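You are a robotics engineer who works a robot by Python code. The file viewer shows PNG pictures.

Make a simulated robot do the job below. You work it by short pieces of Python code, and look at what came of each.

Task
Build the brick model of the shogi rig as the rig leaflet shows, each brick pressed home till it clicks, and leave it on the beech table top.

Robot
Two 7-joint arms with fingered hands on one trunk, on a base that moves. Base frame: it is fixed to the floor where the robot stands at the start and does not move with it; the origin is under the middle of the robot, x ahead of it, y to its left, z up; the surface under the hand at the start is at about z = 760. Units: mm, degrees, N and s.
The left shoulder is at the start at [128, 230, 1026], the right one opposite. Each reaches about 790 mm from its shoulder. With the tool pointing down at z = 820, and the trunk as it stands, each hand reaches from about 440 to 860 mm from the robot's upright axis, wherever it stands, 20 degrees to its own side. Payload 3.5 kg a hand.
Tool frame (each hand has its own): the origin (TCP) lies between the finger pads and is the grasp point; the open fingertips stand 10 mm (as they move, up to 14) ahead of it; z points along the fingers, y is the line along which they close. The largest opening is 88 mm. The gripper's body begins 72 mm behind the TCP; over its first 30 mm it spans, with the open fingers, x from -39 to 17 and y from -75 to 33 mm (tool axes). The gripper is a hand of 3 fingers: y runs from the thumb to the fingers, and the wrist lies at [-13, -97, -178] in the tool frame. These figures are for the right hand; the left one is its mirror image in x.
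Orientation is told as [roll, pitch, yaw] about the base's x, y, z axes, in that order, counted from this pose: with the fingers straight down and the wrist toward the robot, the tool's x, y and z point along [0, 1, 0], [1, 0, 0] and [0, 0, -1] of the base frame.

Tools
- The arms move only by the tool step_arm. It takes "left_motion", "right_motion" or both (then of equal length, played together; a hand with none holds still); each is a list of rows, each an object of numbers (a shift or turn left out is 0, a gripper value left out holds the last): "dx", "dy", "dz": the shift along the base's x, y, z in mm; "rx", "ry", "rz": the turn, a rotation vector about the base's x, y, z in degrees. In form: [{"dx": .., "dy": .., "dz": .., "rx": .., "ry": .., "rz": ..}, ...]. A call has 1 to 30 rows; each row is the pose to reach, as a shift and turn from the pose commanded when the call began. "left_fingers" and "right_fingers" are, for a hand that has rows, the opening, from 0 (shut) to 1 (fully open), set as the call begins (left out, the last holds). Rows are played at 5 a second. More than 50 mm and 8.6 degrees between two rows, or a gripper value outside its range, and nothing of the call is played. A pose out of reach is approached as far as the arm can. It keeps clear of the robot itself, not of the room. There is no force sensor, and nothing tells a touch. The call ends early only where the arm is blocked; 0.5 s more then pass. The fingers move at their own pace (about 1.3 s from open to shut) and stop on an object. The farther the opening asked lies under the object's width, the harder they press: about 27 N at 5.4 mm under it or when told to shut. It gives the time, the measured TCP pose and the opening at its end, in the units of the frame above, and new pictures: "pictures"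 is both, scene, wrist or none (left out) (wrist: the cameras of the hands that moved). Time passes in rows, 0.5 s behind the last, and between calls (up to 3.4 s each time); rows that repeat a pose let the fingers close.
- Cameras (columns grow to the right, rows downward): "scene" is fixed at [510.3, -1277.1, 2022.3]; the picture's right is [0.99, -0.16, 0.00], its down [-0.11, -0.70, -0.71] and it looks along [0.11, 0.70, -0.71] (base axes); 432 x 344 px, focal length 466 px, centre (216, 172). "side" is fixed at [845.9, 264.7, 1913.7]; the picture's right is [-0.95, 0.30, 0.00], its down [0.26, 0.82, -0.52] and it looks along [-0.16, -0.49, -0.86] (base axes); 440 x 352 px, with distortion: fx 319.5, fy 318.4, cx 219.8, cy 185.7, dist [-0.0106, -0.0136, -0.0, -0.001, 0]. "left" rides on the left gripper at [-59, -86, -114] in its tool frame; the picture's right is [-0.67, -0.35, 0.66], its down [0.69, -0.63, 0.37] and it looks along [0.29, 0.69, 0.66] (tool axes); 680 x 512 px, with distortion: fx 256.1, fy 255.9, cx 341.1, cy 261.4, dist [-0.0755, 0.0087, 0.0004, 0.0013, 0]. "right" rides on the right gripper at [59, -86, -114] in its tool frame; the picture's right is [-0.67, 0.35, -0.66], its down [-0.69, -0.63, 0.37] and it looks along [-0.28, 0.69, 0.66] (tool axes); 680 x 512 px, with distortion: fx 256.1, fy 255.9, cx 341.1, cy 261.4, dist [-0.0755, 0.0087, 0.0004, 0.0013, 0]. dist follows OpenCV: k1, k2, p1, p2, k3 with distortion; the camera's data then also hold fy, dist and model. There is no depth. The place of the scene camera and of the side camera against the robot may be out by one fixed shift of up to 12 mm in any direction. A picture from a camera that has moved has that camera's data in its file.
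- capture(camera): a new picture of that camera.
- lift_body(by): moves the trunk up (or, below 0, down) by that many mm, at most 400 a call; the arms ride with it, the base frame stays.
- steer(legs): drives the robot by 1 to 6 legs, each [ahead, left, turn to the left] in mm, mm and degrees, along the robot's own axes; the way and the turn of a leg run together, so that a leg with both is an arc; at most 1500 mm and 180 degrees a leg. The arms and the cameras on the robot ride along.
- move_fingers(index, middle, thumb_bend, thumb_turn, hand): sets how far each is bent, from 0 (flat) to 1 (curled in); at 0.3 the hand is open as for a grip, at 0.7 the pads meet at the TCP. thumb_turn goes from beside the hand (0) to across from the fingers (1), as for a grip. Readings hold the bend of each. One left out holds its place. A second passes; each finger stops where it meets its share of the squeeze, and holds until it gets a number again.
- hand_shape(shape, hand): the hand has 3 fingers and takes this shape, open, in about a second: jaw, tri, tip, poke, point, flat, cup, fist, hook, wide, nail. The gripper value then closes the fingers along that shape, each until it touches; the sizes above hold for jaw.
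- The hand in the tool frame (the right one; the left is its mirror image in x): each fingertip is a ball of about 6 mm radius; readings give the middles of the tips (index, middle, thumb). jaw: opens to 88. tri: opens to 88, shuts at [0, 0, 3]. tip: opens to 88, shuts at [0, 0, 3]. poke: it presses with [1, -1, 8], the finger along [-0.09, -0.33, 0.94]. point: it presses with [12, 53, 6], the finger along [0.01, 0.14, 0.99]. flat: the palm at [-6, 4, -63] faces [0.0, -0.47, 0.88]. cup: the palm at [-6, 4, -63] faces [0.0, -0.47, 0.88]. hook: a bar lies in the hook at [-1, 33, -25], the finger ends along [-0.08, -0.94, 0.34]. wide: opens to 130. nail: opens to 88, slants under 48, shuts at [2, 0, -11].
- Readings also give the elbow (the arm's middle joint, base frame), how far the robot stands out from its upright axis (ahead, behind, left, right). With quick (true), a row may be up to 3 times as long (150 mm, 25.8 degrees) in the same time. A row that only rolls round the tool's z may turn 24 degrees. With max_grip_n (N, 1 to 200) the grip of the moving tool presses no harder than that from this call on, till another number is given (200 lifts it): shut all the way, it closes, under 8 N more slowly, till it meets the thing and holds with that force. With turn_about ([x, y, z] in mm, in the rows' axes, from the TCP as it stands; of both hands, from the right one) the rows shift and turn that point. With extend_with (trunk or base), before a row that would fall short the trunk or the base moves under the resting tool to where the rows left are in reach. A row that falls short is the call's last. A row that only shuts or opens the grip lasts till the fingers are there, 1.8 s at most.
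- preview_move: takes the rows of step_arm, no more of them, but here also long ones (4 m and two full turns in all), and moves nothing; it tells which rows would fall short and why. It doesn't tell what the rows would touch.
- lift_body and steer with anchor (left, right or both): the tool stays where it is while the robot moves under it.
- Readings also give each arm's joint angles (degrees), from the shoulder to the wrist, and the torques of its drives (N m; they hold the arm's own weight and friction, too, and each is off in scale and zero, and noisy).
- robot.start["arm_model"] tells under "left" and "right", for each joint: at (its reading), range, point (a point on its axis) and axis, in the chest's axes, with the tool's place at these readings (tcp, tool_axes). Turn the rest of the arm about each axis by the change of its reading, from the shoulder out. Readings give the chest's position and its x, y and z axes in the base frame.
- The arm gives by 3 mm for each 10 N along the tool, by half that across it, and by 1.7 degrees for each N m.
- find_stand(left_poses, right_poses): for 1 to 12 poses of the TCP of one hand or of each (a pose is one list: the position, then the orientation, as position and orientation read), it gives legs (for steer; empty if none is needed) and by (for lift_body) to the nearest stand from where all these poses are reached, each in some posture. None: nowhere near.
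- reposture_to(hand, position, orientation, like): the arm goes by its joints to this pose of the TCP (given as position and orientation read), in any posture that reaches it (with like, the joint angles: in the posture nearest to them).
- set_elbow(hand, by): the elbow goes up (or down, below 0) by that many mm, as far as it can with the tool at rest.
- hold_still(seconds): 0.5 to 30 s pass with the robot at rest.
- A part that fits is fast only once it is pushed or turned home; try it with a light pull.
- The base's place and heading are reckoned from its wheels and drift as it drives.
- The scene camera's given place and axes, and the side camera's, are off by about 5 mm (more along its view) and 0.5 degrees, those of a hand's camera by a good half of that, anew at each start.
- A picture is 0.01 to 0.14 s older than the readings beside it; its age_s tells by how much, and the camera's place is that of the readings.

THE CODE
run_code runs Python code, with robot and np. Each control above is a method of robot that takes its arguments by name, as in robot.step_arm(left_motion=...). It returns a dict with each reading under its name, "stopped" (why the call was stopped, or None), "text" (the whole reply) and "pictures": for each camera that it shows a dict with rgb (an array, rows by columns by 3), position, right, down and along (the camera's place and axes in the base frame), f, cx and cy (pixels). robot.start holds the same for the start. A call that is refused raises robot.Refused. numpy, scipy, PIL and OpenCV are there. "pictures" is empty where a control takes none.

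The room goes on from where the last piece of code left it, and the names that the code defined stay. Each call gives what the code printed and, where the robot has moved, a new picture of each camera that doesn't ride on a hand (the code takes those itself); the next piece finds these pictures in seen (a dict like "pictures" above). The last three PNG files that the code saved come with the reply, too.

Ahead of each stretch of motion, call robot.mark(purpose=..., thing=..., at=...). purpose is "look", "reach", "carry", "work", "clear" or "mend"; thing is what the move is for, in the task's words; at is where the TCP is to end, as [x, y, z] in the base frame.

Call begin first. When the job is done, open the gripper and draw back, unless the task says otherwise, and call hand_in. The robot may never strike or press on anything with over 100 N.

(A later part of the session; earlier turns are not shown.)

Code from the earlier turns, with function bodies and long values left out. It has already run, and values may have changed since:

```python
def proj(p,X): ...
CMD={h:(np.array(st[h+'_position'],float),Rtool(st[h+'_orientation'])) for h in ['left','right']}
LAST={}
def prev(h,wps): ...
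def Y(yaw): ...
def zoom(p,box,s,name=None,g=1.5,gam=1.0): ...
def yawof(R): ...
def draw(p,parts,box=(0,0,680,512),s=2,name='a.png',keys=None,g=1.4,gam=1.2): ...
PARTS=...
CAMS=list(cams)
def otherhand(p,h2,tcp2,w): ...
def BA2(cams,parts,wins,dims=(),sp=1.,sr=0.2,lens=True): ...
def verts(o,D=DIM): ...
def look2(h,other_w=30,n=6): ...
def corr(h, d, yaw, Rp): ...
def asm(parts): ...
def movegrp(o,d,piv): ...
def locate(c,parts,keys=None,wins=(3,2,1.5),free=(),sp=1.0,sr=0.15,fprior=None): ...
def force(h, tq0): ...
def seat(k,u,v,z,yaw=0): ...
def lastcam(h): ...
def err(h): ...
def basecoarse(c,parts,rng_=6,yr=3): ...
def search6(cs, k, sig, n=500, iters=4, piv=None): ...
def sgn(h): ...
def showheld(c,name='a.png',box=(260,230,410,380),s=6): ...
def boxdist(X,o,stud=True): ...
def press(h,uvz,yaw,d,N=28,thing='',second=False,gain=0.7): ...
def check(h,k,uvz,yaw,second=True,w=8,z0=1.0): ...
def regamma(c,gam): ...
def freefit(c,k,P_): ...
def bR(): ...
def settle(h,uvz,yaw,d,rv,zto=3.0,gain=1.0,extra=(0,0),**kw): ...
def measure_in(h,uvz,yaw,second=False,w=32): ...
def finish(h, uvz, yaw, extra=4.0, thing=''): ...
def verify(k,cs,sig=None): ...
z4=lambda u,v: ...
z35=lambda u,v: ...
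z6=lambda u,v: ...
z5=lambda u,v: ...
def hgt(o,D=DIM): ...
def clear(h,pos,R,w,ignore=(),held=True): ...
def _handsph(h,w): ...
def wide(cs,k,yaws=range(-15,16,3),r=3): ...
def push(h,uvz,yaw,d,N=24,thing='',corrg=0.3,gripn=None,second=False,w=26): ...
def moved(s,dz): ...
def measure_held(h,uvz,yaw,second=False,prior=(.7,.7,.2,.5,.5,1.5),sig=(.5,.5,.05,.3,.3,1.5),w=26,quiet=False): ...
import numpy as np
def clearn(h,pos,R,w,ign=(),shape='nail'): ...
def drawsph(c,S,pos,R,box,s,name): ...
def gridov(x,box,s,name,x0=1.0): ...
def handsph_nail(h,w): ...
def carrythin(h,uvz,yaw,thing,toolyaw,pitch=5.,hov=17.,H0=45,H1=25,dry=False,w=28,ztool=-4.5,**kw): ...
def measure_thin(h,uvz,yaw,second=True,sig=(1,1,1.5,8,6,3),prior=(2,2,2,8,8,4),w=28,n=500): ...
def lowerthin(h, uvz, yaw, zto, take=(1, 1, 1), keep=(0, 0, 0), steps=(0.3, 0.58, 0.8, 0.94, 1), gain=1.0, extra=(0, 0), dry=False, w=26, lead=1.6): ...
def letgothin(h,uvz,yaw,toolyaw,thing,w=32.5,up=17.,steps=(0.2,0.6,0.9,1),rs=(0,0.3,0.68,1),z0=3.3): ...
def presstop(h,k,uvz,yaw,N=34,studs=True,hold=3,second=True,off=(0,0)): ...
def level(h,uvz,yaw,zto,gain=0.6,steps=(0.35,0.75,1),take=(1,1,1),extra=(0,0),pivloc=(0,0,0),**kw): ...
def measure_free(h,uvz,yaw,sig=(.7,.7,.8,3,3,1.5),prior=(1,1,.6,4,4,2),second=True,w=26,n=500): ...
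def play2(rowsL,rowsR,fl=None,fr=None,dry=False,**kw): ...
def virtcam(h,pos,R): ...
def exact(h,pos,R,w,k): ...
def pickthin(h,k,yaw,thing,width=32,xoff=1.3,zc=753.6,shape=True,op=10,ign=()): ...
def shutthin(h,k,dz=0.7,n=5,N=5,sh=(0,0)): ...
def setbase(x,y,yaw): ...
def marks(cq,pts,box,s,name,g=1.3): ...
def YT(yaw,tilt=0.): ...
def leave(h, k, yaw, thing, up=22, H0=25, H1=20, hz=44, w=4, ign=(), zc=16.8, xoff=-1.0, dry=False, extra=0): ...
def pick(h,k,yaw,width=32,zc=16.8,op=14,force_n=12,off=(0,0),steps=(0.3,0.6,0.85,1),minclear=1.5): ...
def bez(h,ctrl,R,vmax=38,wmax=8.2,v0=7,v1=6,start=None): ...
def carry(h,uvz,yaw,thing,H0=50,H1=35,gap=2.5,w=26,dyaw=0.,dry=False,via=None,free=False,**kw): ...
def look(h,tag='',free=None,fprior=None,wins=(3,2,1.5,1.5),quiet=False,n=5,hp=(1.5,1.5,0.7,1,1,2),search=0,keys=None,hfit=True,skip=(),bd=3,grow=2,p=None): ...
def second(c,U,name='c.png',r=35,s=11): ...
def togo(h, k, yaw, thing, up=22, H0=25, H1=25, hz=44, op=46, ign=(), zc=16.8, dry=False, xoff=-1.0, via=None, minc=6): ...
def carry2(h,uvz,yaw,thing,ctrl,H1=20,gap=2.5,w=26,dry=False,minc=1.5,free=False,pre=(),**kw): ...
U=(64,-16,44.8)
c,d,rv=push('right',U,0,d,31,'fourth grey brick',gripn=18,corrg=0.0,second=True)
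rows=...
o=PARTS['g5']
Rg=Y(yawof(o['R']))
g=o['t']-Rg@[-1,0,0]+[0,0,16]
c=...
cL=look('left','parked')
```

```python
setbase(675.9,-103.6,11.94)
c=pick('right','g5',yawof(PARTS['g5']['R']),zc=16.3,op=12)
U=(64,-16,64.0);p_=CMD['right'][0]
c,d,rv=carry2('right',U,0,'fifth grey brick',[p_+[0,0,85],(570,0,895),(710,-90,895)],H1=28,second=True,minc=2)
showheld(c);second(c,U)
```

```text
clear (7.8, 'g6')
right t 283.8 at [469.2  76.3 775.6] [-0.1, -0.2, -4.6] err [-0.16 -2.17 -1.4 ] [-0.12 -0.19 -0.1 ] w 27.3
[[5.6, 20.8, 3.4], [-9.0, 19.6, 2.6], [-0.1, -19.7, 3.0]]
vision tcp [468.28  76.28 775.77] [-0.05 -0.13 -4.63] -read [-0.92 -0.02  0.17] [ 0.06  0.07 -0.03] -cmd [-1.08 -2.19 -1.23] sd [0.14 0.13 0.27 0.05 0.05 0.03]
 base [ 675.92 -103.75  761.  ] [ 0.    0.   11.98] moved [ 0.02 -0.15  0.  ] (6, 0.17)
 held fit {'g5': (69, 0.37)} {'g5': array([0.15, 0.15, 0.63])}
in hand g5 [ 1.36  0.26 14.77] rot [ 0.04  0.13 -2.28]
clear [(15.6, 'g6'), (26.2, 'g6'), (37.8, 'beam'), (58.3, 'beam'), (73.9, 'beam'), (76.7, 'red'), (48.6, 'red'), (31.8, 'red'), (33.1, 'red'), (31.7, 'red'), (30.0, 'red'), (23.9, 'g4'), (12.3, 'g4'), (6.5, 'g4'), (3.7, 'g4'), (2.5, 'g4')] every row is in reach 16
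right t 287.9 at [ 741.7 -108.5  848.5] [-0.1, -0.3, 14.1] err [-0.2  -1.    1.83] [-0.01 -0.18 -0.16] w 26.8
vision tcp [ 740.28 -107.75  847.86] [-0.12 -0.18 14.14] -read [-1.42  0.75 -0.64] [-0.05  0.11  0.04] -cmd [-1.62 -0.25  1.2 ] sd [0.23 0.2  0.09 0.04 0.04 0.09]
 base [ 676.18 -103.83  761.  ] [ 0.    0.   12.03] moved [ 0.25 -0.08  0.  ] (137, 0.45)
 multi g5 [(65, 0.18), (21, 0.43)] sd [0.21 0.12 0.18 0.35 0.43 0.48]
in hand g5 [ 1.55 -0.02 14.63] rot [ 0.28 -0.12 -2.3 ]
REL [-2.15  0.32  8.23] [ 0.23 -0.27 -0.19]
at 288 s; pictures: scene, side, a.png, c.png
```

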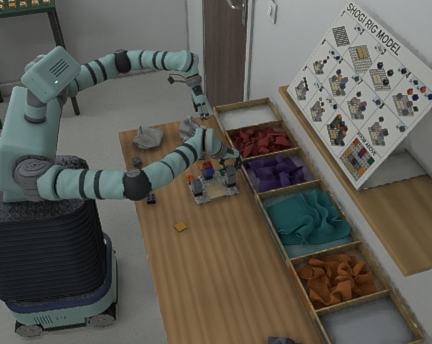

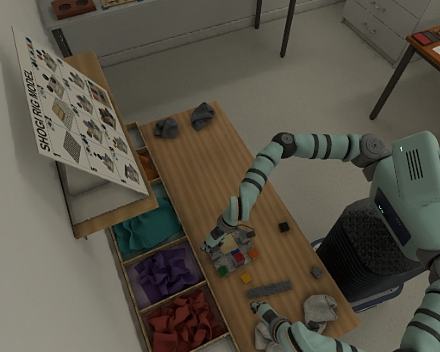

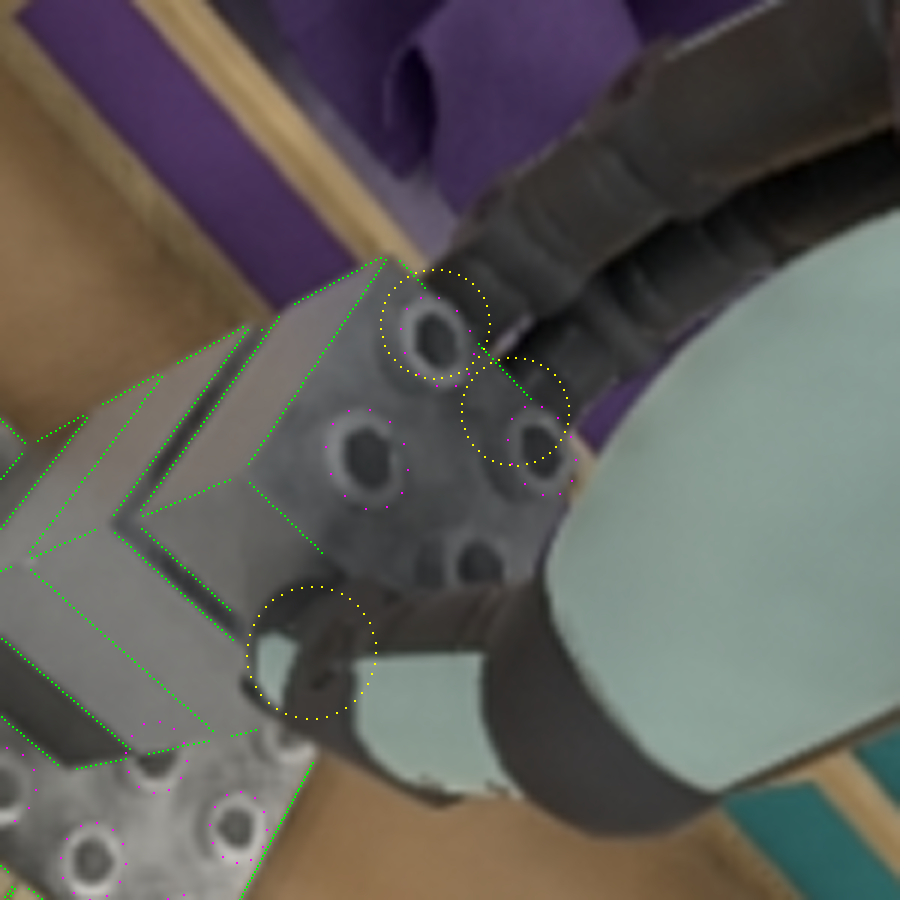

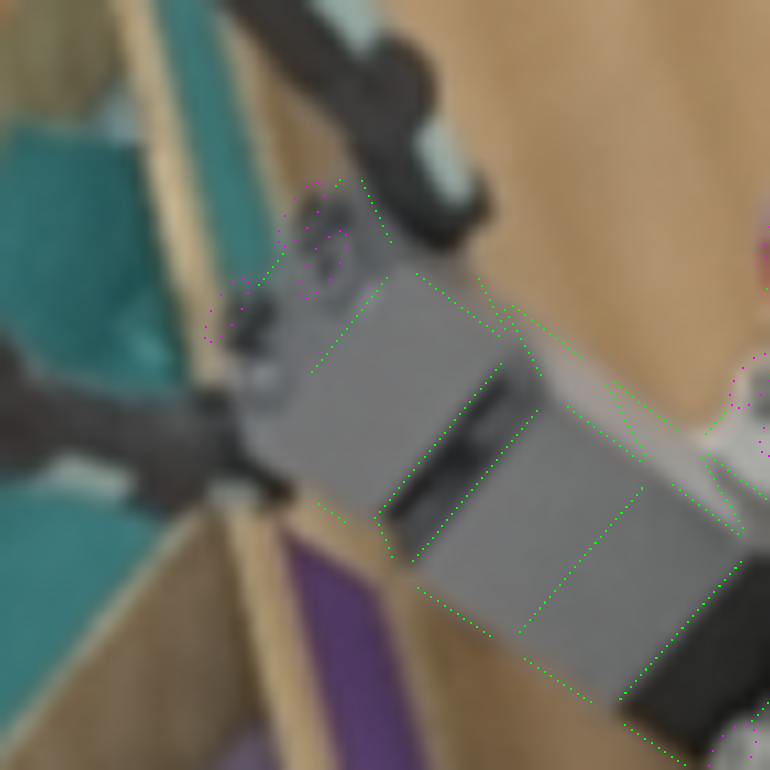

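```python
c,d,rv=settle('right',U,0,np.array([-1.1,0.3,d[2]]),rv,zto=3.0,gain=1.0,second=True)
showheld(c)
```

```text
F [-2.74 -0.52  6.65]
vision tcp [ 742.25 -108.49  843.1 ] [-0.12 -0.21 14.62] -read [-1.05  0.21  0.6 ] [-0.02 -0.02  0.12] -cmd [-0.79 -0.93  1.66] sd [0.23 0.18 0.08 0.04 0.04 0.09]
 base [ 675.9  -103.91  761.  ] [ 0.    0.   12.01] moved [-0.27 -0.09  0.  ] (137, 0.32)
 multi g5 [(61, 0.13), (20, 0.39)] sd [0.22 0.12 0.18 0.35 0.44 0.5 ]
in hand g5 [ 1.22  0.07 14.58] rot [ 0.8  -0.52 -0.2 ]
REL [ 0.02 -1.09  3.51] [ 0.83 -0.56  2.41]
at 289 s; pictures: scene, side, a.png
```

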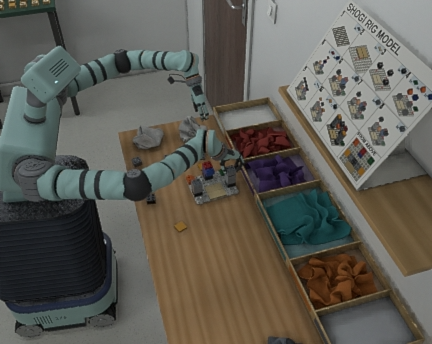

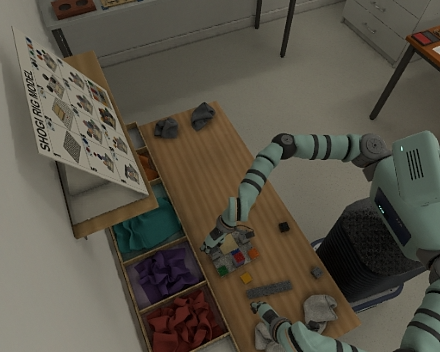

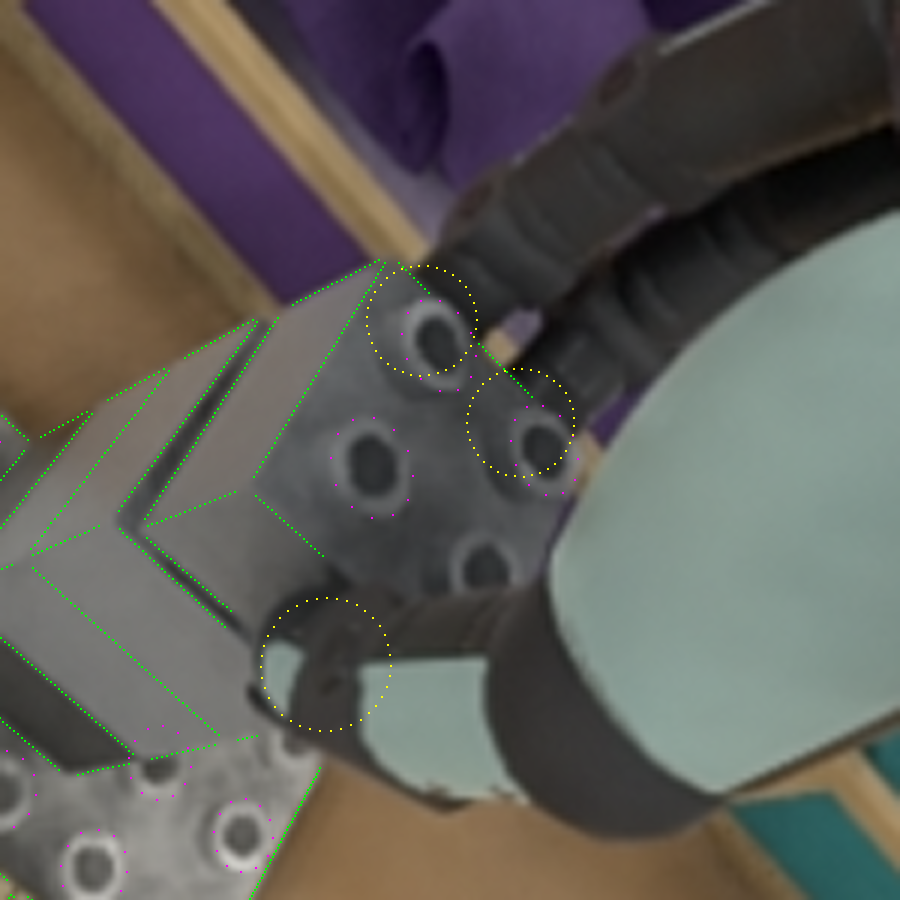

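```python
c,d,rv=settle('right',U,0,d,rv*0.95,zto=3.8,gain=0.7,second=True)
showheld(c);print(LAST['right_fingertips'])
```

```text
F [-1.51  0.21  3.73]
vision tcp [ 742.59 -107.12  842.5 ] [-0.06 -0.18 12.12] -read [-0.51  0.28 -0.4 ] [-0.06  0.01  0.02] -cmd [-0.24 -0.3   0.78] sd [0.24 0.18 0.08 0.04 0.04 0.14]
 base [ 675.66 -103.97  761.  ] [ 0.    0.   12.03] moved [-0.25 -0.05  0.  ] (136, 0.4)
 multi g5 [(63, 0.31), (17, 0.32)] sd [0.22 0.13 0.18 0.36 0.45 0.5 ]
in hand g5 [ 0.84 -0.3  14.58] rot [-0.06 -0.39  0.38]
REL [ 0.55 -0.21  2.92] [ 0.   -0.58  0.47]
[[6.5, 19.2, 3.0], [-10.1, 18.6, 3.0], [-1.4, -20.3, 1.8]]
at 290 s; pictures: scene, side, a.png
```

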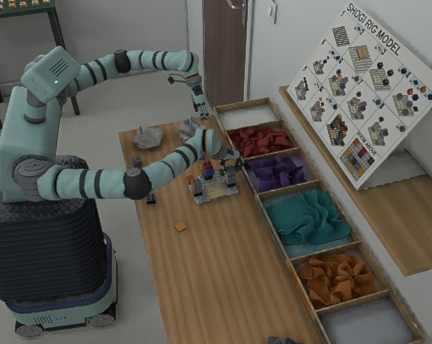

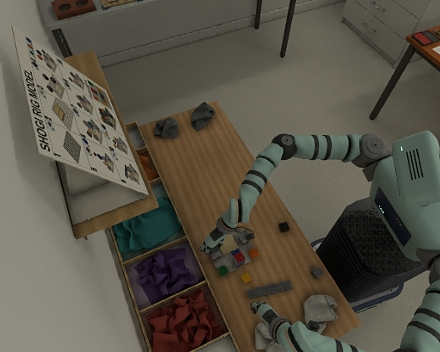

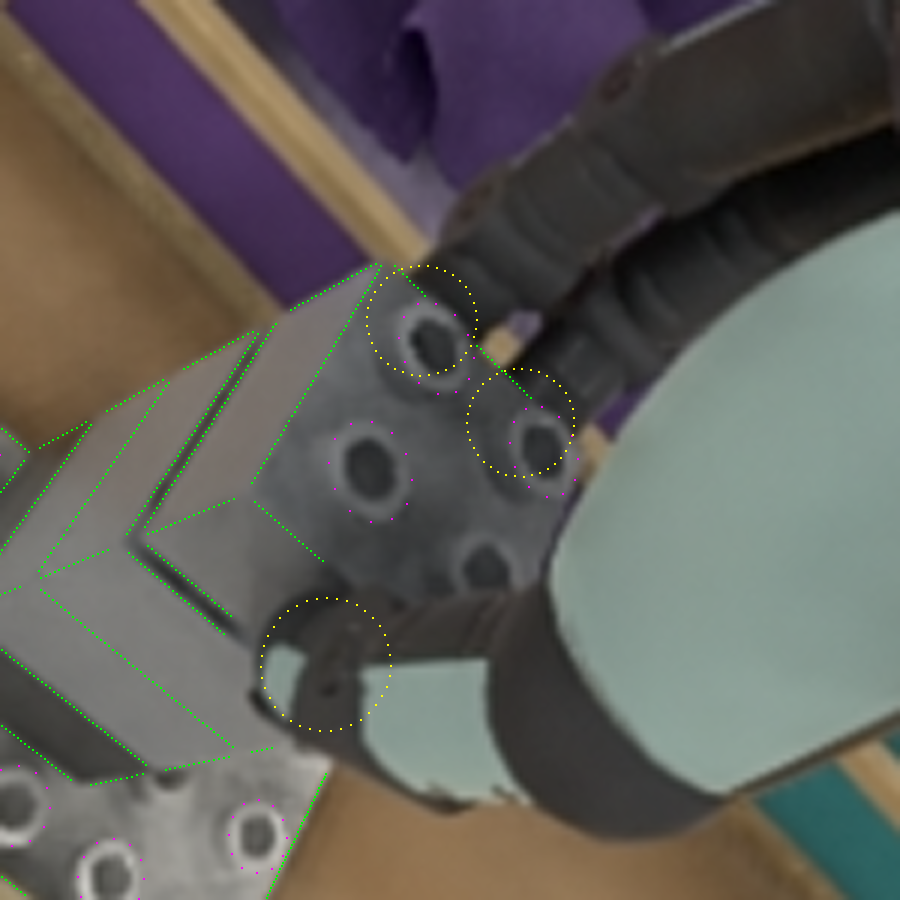

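```python
c,d,rv=push('right',U,0,d,31,'fifth grey brick',gripn=18,corrg=0.0,second=True)
showheld(c)
```

```text
F [-1.66 -1.2  25.84] [[4.7, 18.7, 3.0], [-10.1, 18.6, 3.0], [-1.4, -20.3, 1.8]]
vision tcp [ 741.97 -106.8   837.53] [-0.09 -0.65 12.  ] -read [ 0.17 -0.6   1.53] [-0.    0.05  0.  ] -cmd [-0.86  0.03  9.38] sd [0.23 0.18 0.08 0.04 0.04 0.13]
 base [ 675.48 -103.7   761.  ] [ 0.    0.   11.76] moved [-0.18  0.27  0.  ] (131, 0.39)
 multi g5 [(50, 0.26), (9, 0.51)] sd [0.59 0.3  0.59 0.78 0.86 0.54]
in hand g5 [ 0.79 -0.52 12.76] rot [ 0.88  0.93 -0.08]
 multi g5 [(50, 0.26), (9, 0.32)] sd [0.05 0.05 0.31 0.37 0.81 0.1 ]
REL free [ 0.09  0.18 -0.23] [0.71 0.44 0.16]  centred [ 0.   0.  -0.1] [0.2  0.48 0.  ]
at 291 s; pictures: scene, side, a.png
```

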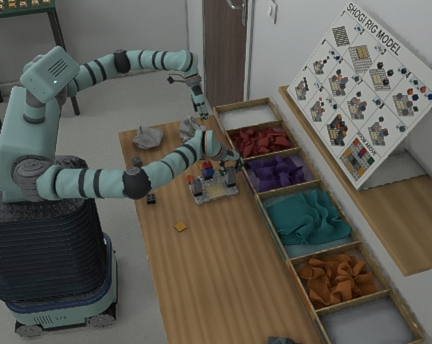

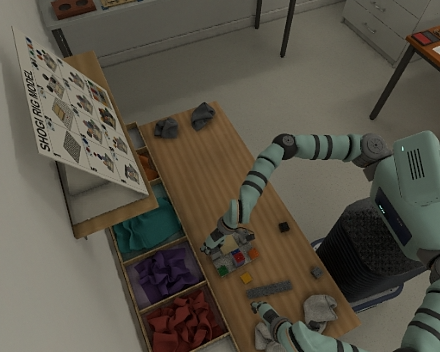

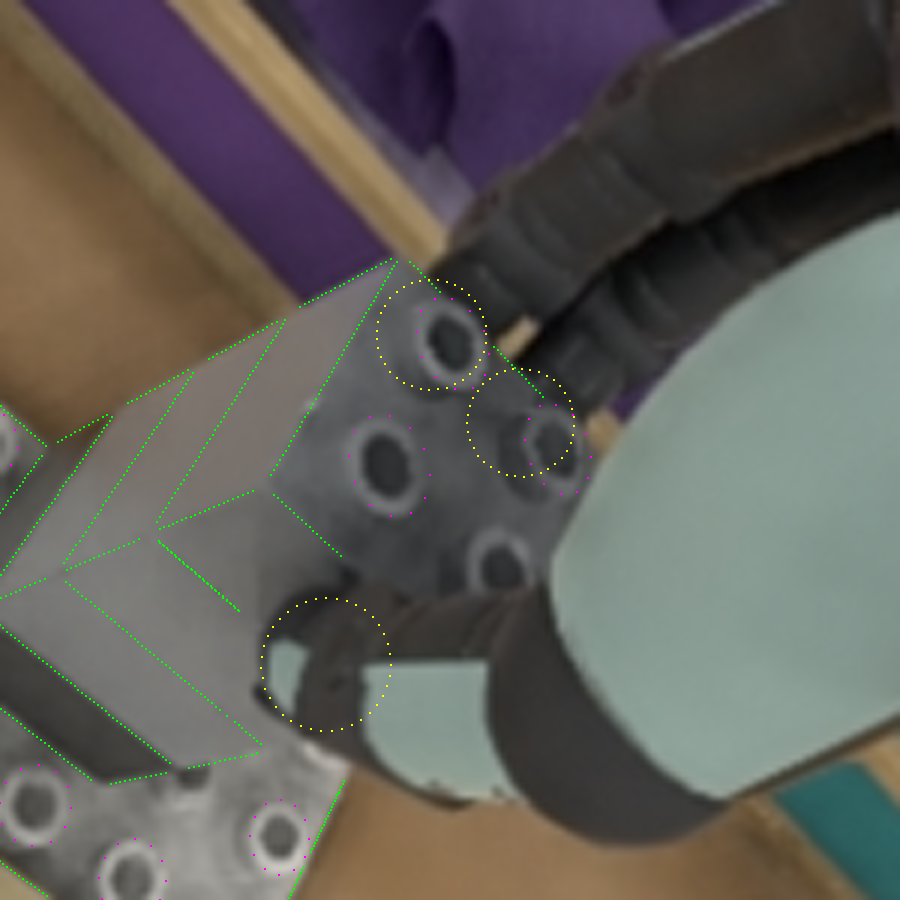

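```python
finish('right',U,0,extra=2)
y6=yawof(PARTS['g6']['R'])+90
rows=togo('right','g6',y6,'sixth grey brick',up=26,H0=18,H1=45,hz=46,op=46,ign=('g5',),via=[(680,-75,890),(500,10,865)],dry=True)
o=PARTS['g6'];Rg=Y(y6);g=o['t']-Rg@[-1,0,0]+[0,0,16]
print(prev('right',[rows[5],rows[10],rows[-1],(g,Rg)]))
play2([CMD['left']],rows,dry=True)
```

```text
F [1.72 0.61 5.57]
clear [(26.1, 'g4'), (33.9, 'g4'), (37.7, 'g4'), (37.1, 'red'), (32.8, 'red'), (31.3, 'red'), (41.3, 'red'), (69.0, 'red'), (87.3, 'orange'), (82.0, 'beam'), (75.3, 'beam'), (57.5, 'g6'), (42.2, 'g6'), (30.6, 'g6'), (21.3, 'g6'), (16.6, 'g6')] at grip (89.3, 'beam')
every row is in reach 19
every row is in reach
hands apart [158, 159, 161, 163, 167, 174, 165, 142, 125, 117, 120, 129, 147, 168, 177, 187, 197, 195, 194]
every row is in reach
left fingertips at the last pose, as now bent (base frame): [[675.0, 132.0, 888.0], [688.0, 136.0, 889.0], [661.0, 191.0, 888.0]]
right fingertips at the last pose, as now bent (base frame): [[396.0, 78.0, 804.0], [410.0, 83.0, 804.0], [414.0, 44.0, 805.0]] 19
at 293 s; pictures: scene, side
```

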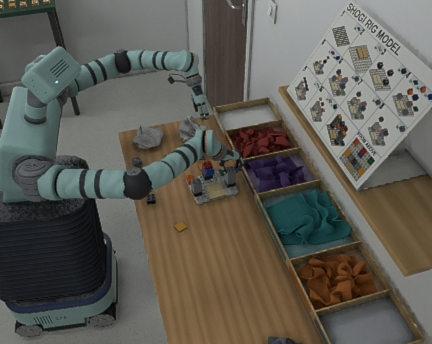

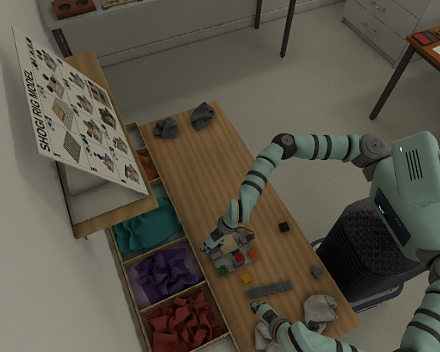

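```python
cq=[x for x in CAMS if x.get('tag')=='over g5'][-1]
pts=[(x_,y_,761) for x_ in (380,400,420,440,460) for y_ in (80,100,120,140)]
marks(cq,pts,(40,150,340,500),3,'a.png')
cq=[x for x in CAMS if x.get('tag')=='over blue3'][-1];uv=proj(cq,np.array([[410,110,761.]]))[0];print(uv)
marks(cq,pts,(max(0,int(uv[0]-90)),max(0,int(uv[1]-90)),int(uv[0]+90),int(uv[1]+90)),5,'b.png')
```

```text
[161.67 110.2 ]
at 293 s; pictures: a.png, b.png
```

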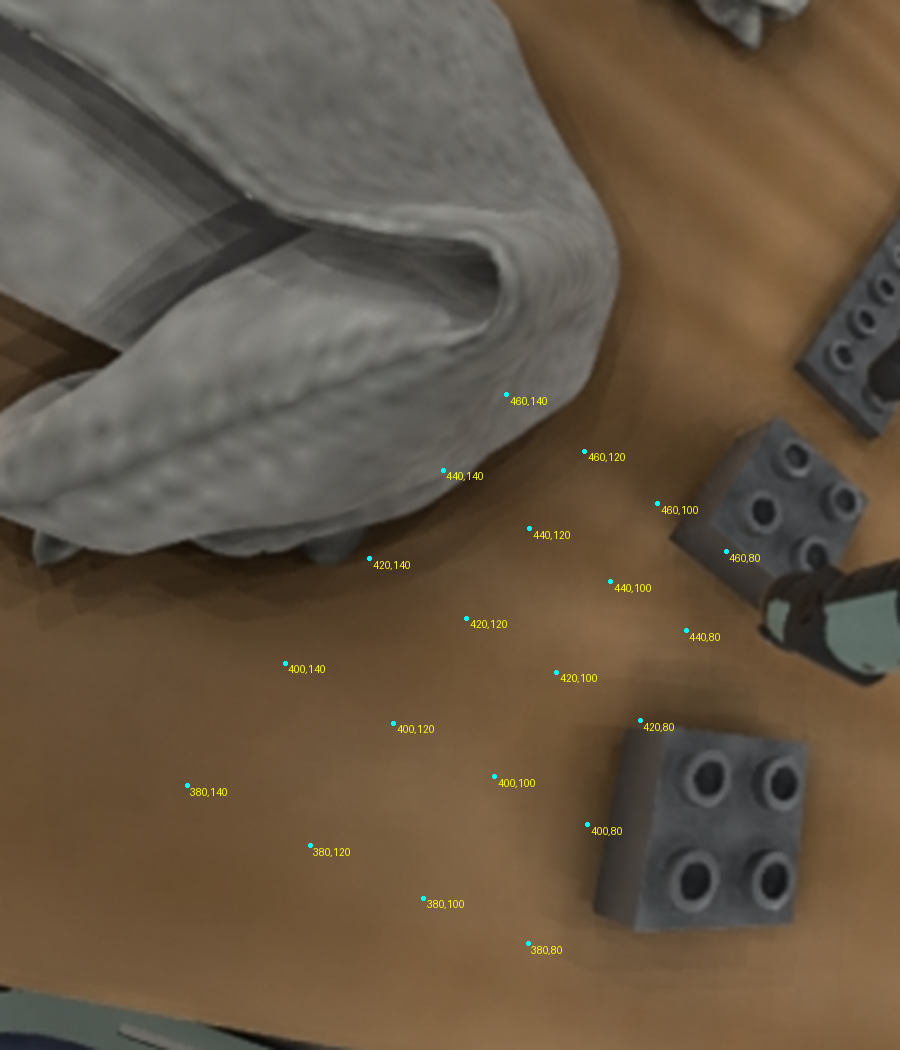

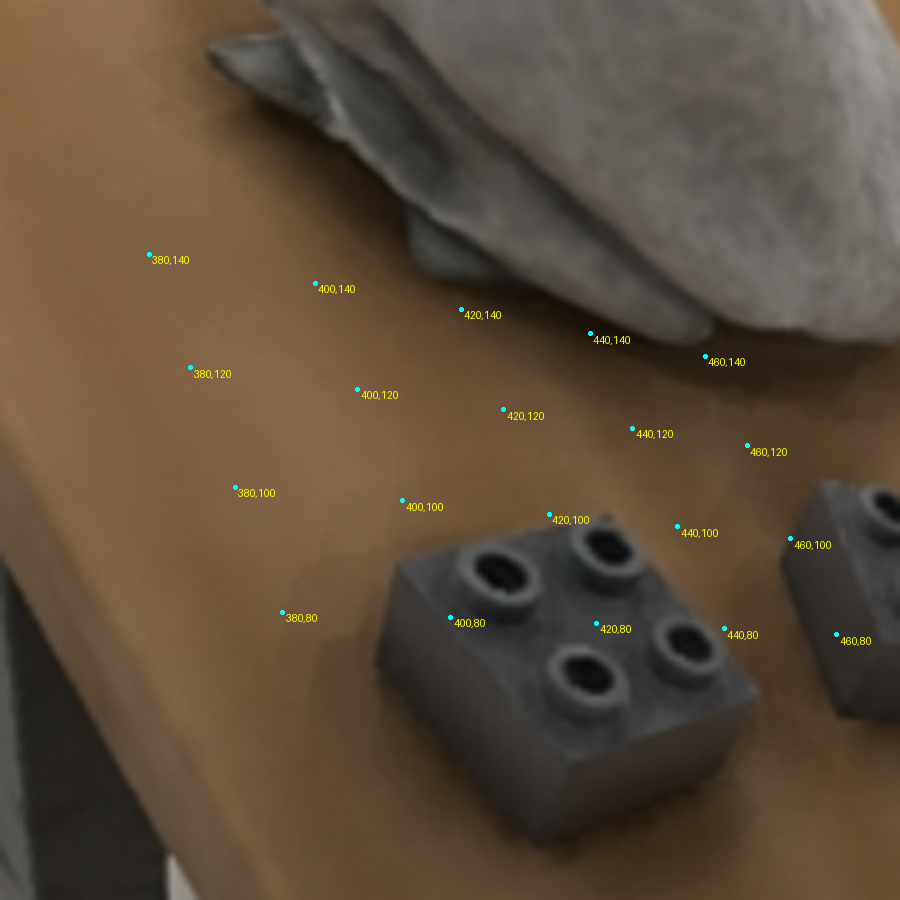

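```python
c=togo('right','g6',y6,'sixth grey brick',up=26,H0=18,H1=45,hz=46,op=46,ign=('g5',),via=[(680,-75,890),(500,10,865)])
draw(c,PARTS,(150,120,480,450),3,'a.png')
```

```text
clear [(26.1, 'g4'), (33.9, 'g4'), (37.7, 'g4'), (37.1, 'red'), (32.8, 'red'), (31.3, 'red'), (41.3, 'red'), (69.0, 'red'), (87.3, 'orange'), (82.0, 'beam'), (75.3, 'beam'), (57.5, 'g6'), (42.2, 'g6'), (30.6, 'g6'), (21.3, 'g6'), (16.6, 'g6')] at grip (89.3, 'beam')
every row is in reach 19
right t 298.6 at [405.1  62.3 806.6] [0.1, 0.1, 109.2] err [-1.85  0.24 -0.4 ] [-0.13  0.06 -0.1 ] w 45.3
vision tcp [405.08  61.33 805.88] [  0.15   0.16 109.16] -read [-0.02 -0.97 -0.72] [-0.07  0.02 -0.04] -cmd [-1.87 -0.73 -1.12] sd [0.56 0.53 0.58 0.13 0.11 0.12]
 base [ 675.48 -103.7   761.  ] [ 0.    0.   11.76] moved [0. 0. 0.] None
g6 [407.59  62.39 761.  ] 19.21530733150837 (80, 0.26)
at 299 s; pictures: scene, side, a.png
```

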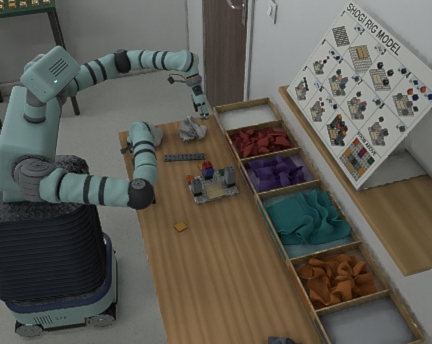

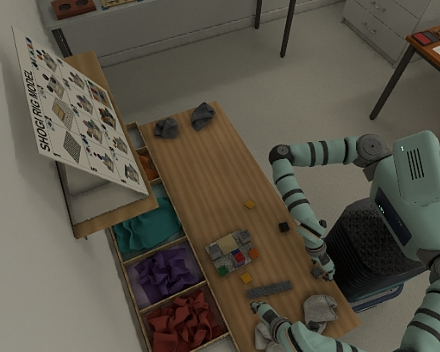

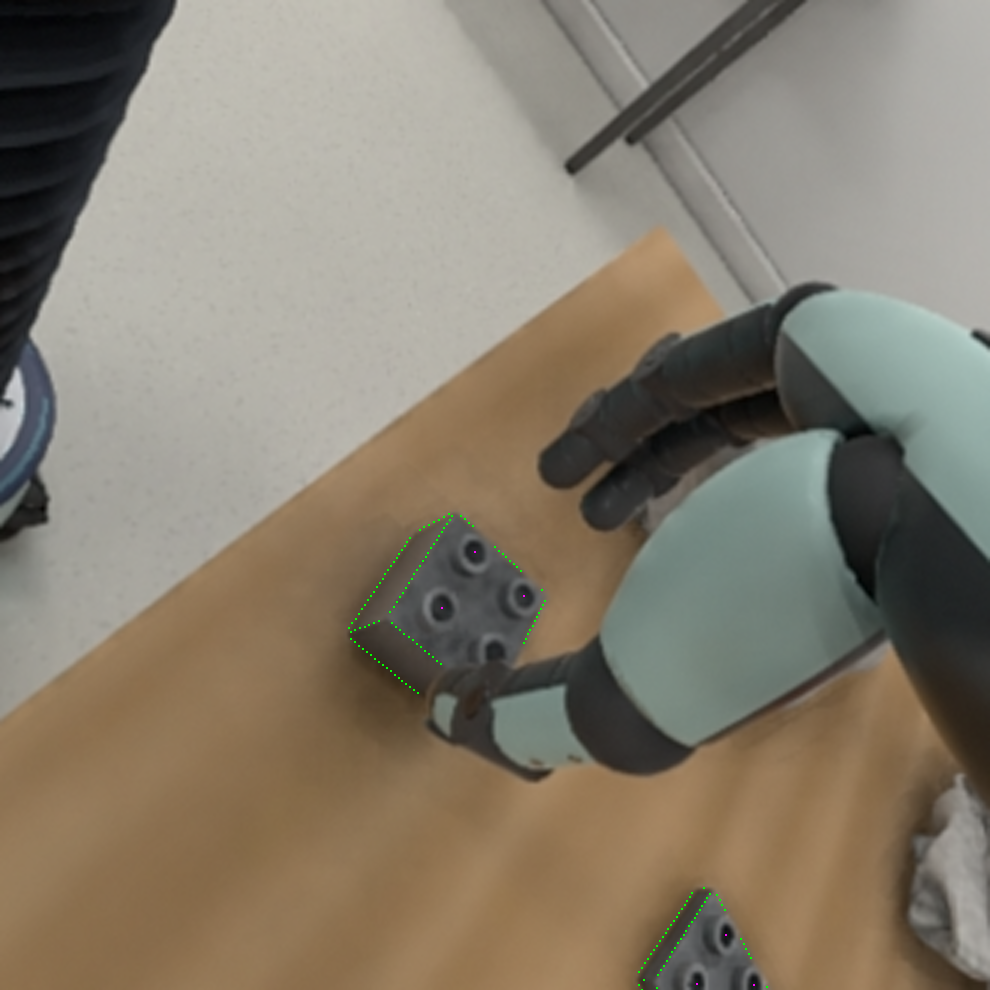

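```python
c=pick('right','g6',yawof(PARTS['g6']['R'])+90,zc=16.8)
U=(-64,-16,64.0);p_=CMD['right'][0]
c,d,rv=carry2('right',U,0,'sixth grey brick',[p_+[0,0,65],(520,-50,875)],H1=30,second=True,minc=2,free=True)
showheld(c);second(c,U)
```

```text
clear (89.7, 'beam')
right t 301.3 at [406.6  61.2 777.9] [0.1, 0.1, 109.2] err [-1.16 -1.3   0.4 ] [-0.13  0.06 -0.02] w 27.8
[[4.9, 18.4, 3.2], [-8.8, 19.3, 2.8], [0.6, -19.2, 2.4]]
vision tcp [406.21  61.37 778.1 ] [  0.1    0.08 109.22] -read [-0.39  0.17  0.2 ] [0.02 0.01 0.02] -cmd [-1.56 -1.13  0.6 ] sd [0.57 0.54 0.63 0.13 0.12 0.12]
 base [ 675.48 -103.7   761.  ] [ 0.    0.   11.76] moved [0. 0. 0.] None
 held fit {'g6': (66, 0.15)} {'g6': array([0.11, 0.18, 0.45])}
in hand g6 [-1.47 -0.37 17.1 ] rot [  0.08  -0.1  -89.88]
clear [(81.0, 'beam'), (77.9, 'beam'), (73.3, 'beam'), (70.1, 'beam'), (72.1, 'beam'), (86.7, 'beam'), (71.1, 'orange'), (58.6, 'g3'), (31.4, 'g3'), (22.6, 'g3'), (18.7, 'g3'), (11.6, 'g3'), (6.5, 'g3'), (3.7, 'g3'), (2.5, 'g3')] every row is in reach 15
right t 304.7 at [ 615.  -134.2  847.8] [0.3, 0.0, 102.0] err [ 0.4  -1.89 -1.2 ] [0.04 0.21 0.35] w 27.8
vision tcp [ 614.44 -133.45  848.42] [  0.27  -0.1  101.84] -read [-0.56  0.75  0.62] [ 0.11 -0.01 -0.16] -cmd [-0.16 -1.14 -0.57] sd [0.3  0.24 0.2  0.05 0.05 0.06]
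 base [ 675.27 -103.76  761.  ] [ 0.    0.   11.63] moved [-0.21 -0.05  0.  ] (201, 0.3)
 multi g6 [(68, 0.12), (19, 0.23)] sd [0.15 0.3  0.27 0.65 0.48 0.39]
in hand g6 [-1.45 -1.08 16.31] rot [ -0.3   -0.48 -89.86]
REL [-0.19 -1.86  7.1 ] [-0.2  -0.2   0.35]
at 305 s; pictures: scene, side, a.png, c.png
```

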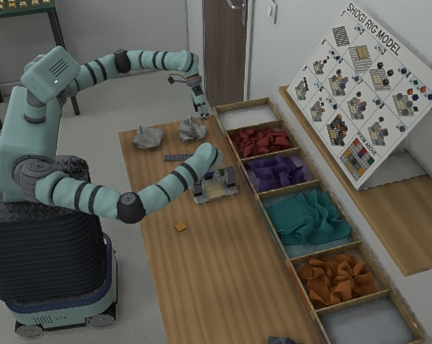

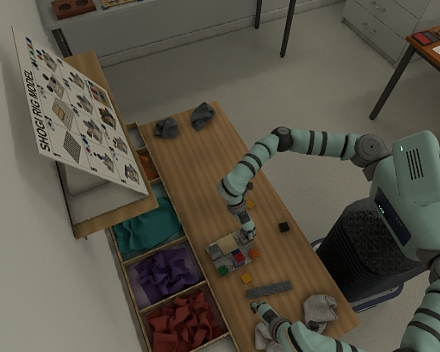

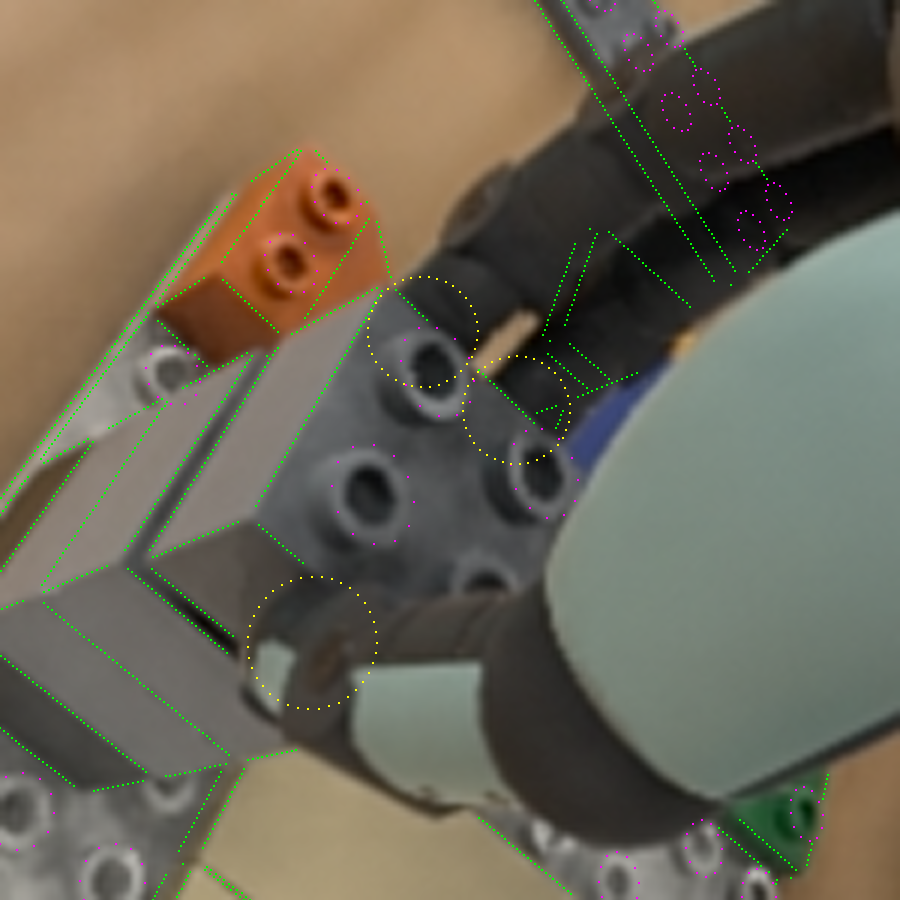

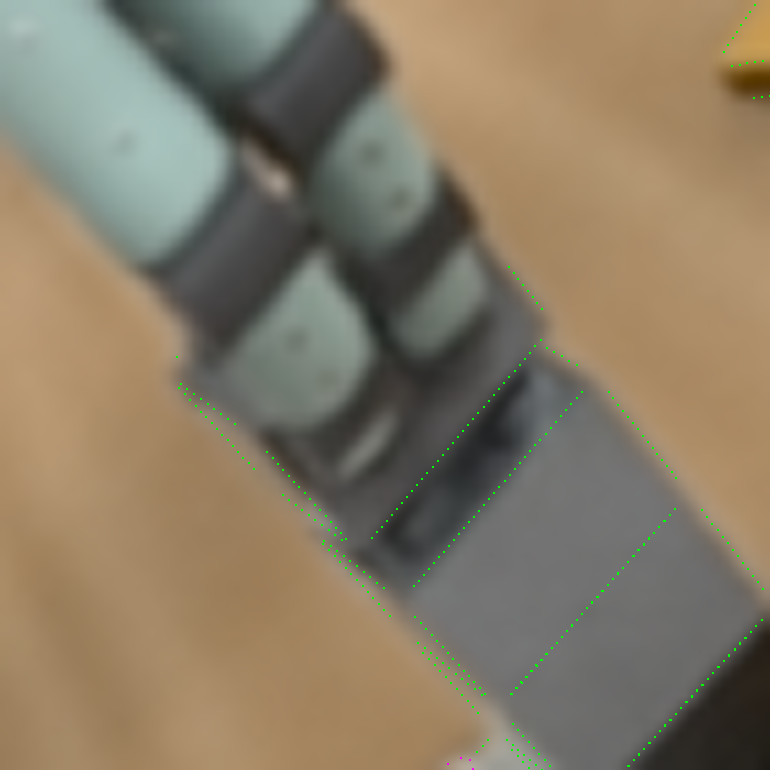

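```python
c,d,rv=settle('right',U,0,d,rv,zto=2.8,gain=0.7,second=True)
showheld(c)
```

```text
F [-2.06 -1.58  1.35]
vision tcp [ 614.81 -131.77  845.47] [  0.33  -0.14 101.3 ] -read [-1.29 -0.07  0.27] [0.04 0.04 0.  ] -cmd [ 0.34 -0.77  0.77] sd [0.3  0.24 0.2  0.05 0.05 0.06]
 base [ 675.14 -104.18  761.  ] [ 0.    0.   11.68] moved [-0.13 -0.42  0.  ] (205, 0.29)
 multi g6 [(68, 0.26), (23, 0.26)] sd [0.12 0.21 0.17 0.4  0.35 0.4 ]
in hand g6 [-0.95 -1.25 16.47] rot [ -0.5    0.42 -90.51]
REL [ 0.18 -0.03  3.99] [-0.5   0.66 -0.88]
at 306 s; pictures: scene, side, a.png
```

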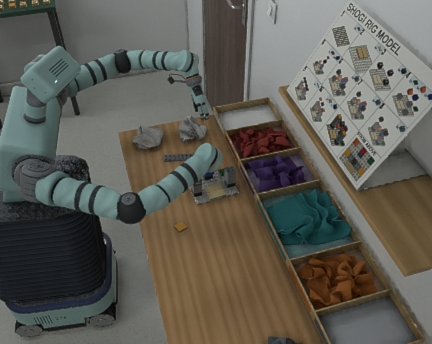

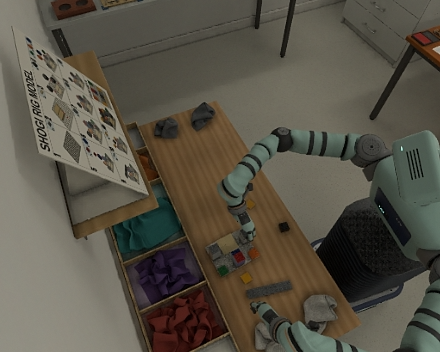

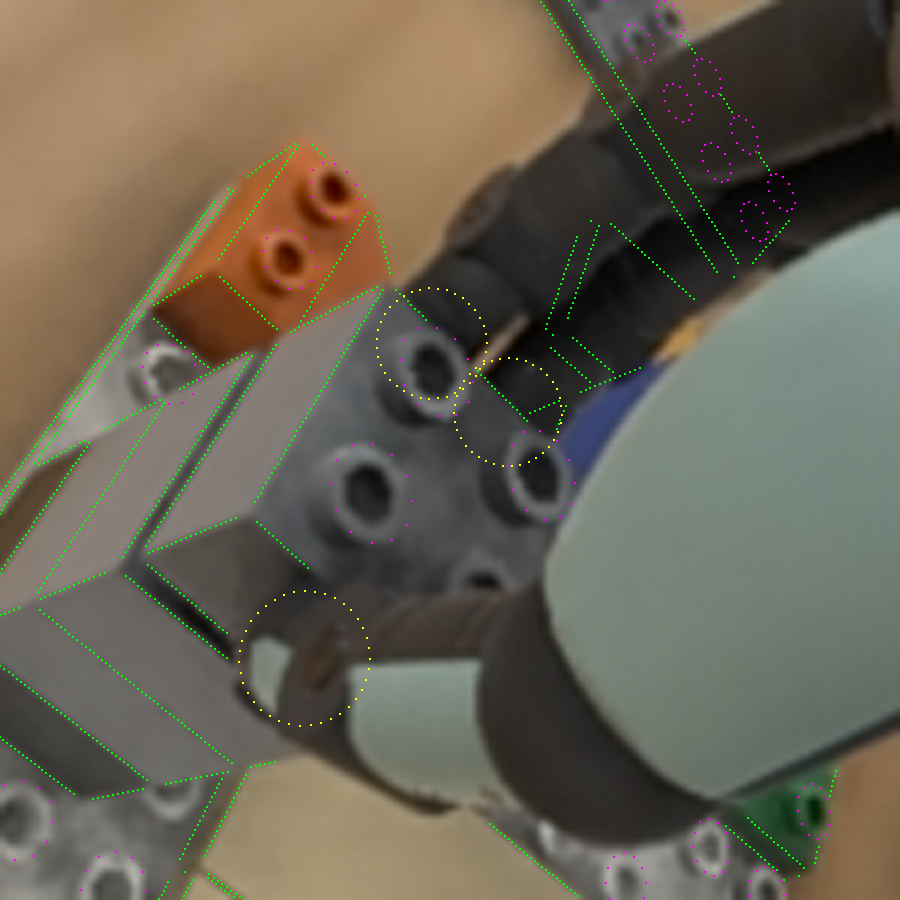

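```python
c,d,rv=settle('right',U,0,d,rv*0.8,zto=1.2,gain=0.0,second=True)
showheld(c)
```

```text
F [2.11 1.07 5.04]
vision tcp [ 613.85 -131.7   844.22] [ -0.13  -0.02 101.81] -read [-1.15  0.7   0.72] [ 0.1   0.09 -0.09] -cmd [-0.61 -0.68  2.31] sd [0.31 0.25 0.21 0.05 0.05 0.06]
 base [ 674.83 -104.08  761.  ] [ 0.    0.   11.52] moved [-0.31  0.1   0.  ] (204, 0.3)
 multi g6 [(66, 0.29), (19, 0.32)] sd [0.13 0.21 0.17 0.4  0.35 0.4 ]
in hand g6 [-1.52 -1.12 16.29] rot [ -0.5   -0.43 -90.49]
REL [0.29 0.02 2.93] [-0.36 -0.64 -0.2 ]
at 307 s; pictures: scene, side, a.png
```

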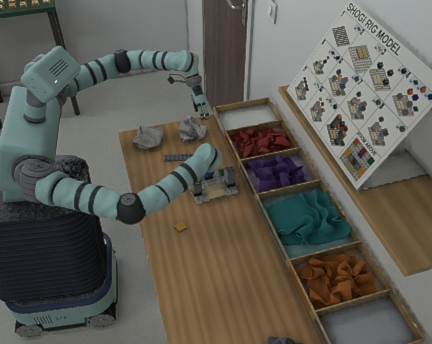

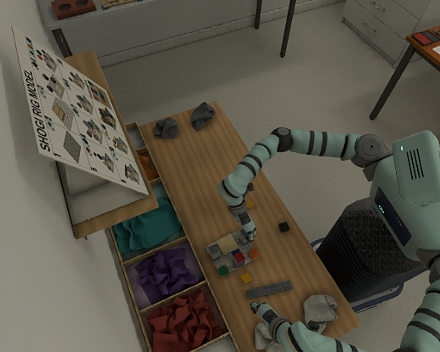

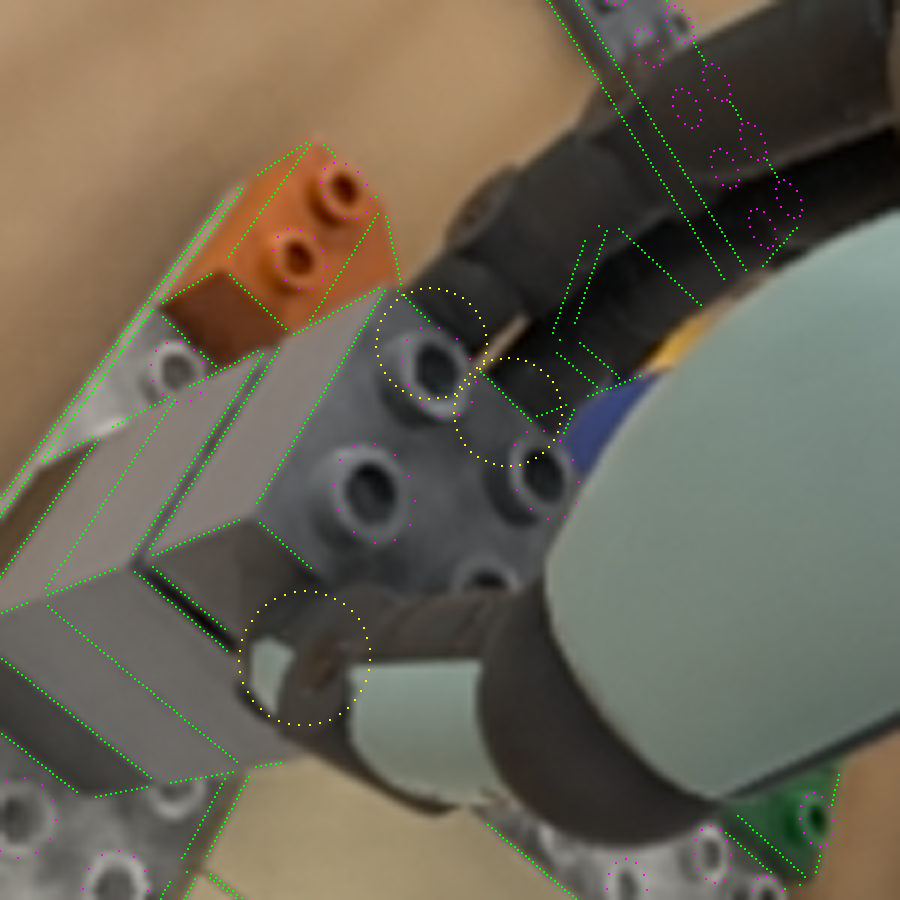

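```python
c,d,rv=push('right',U,0,d,32,'sixth grey brick',gripn=18,corrg=0.0,second=True)
showheld(c)
```

```text
F [-0.2  -0.67 30.06] [[4.5, 18.5, 3.7], [-8.9, 18.2, 3.3], [0.1, -20.2, 2.7]]
vision tcp [ 613.81 -131.32  839.1 ] [ -0.39  -0.1  101.74] -read [ 0.71 -0.22  0.3 ] [ 0.12 -0.07 -0.06] -cmd [-0.65 -0.3   9.57] sd [0.33 0.25 0.22 0.05 0.05 0.06]
 base [ 674.83 -104.01  761.  ] [ 0.    0.   11.55] moved [-0.    0.07  0.  ] (204, 0.25)
 multi g6 [(50, 0.2), (16, 0.34)] sd [0.25 0.46 0.42 0.69 0.67 0.4 ]
in hand g6 [-1.04 -1.66 14.22] rot [ -0.51   1.13 -90.56]
 multi g6 [(50, 0.22), (15, 0.43)] sd [0.05 0.05 0.25 0.51 0.33 0.1 ]
REL free [-0.11 -0.16 -0.12] [-0.55  0.64 -0.36]  centred [ 0.    0.   -0.23] [-0.35  0.53 -0.02]
at 308 s; pictures: scene, side, a.png
```

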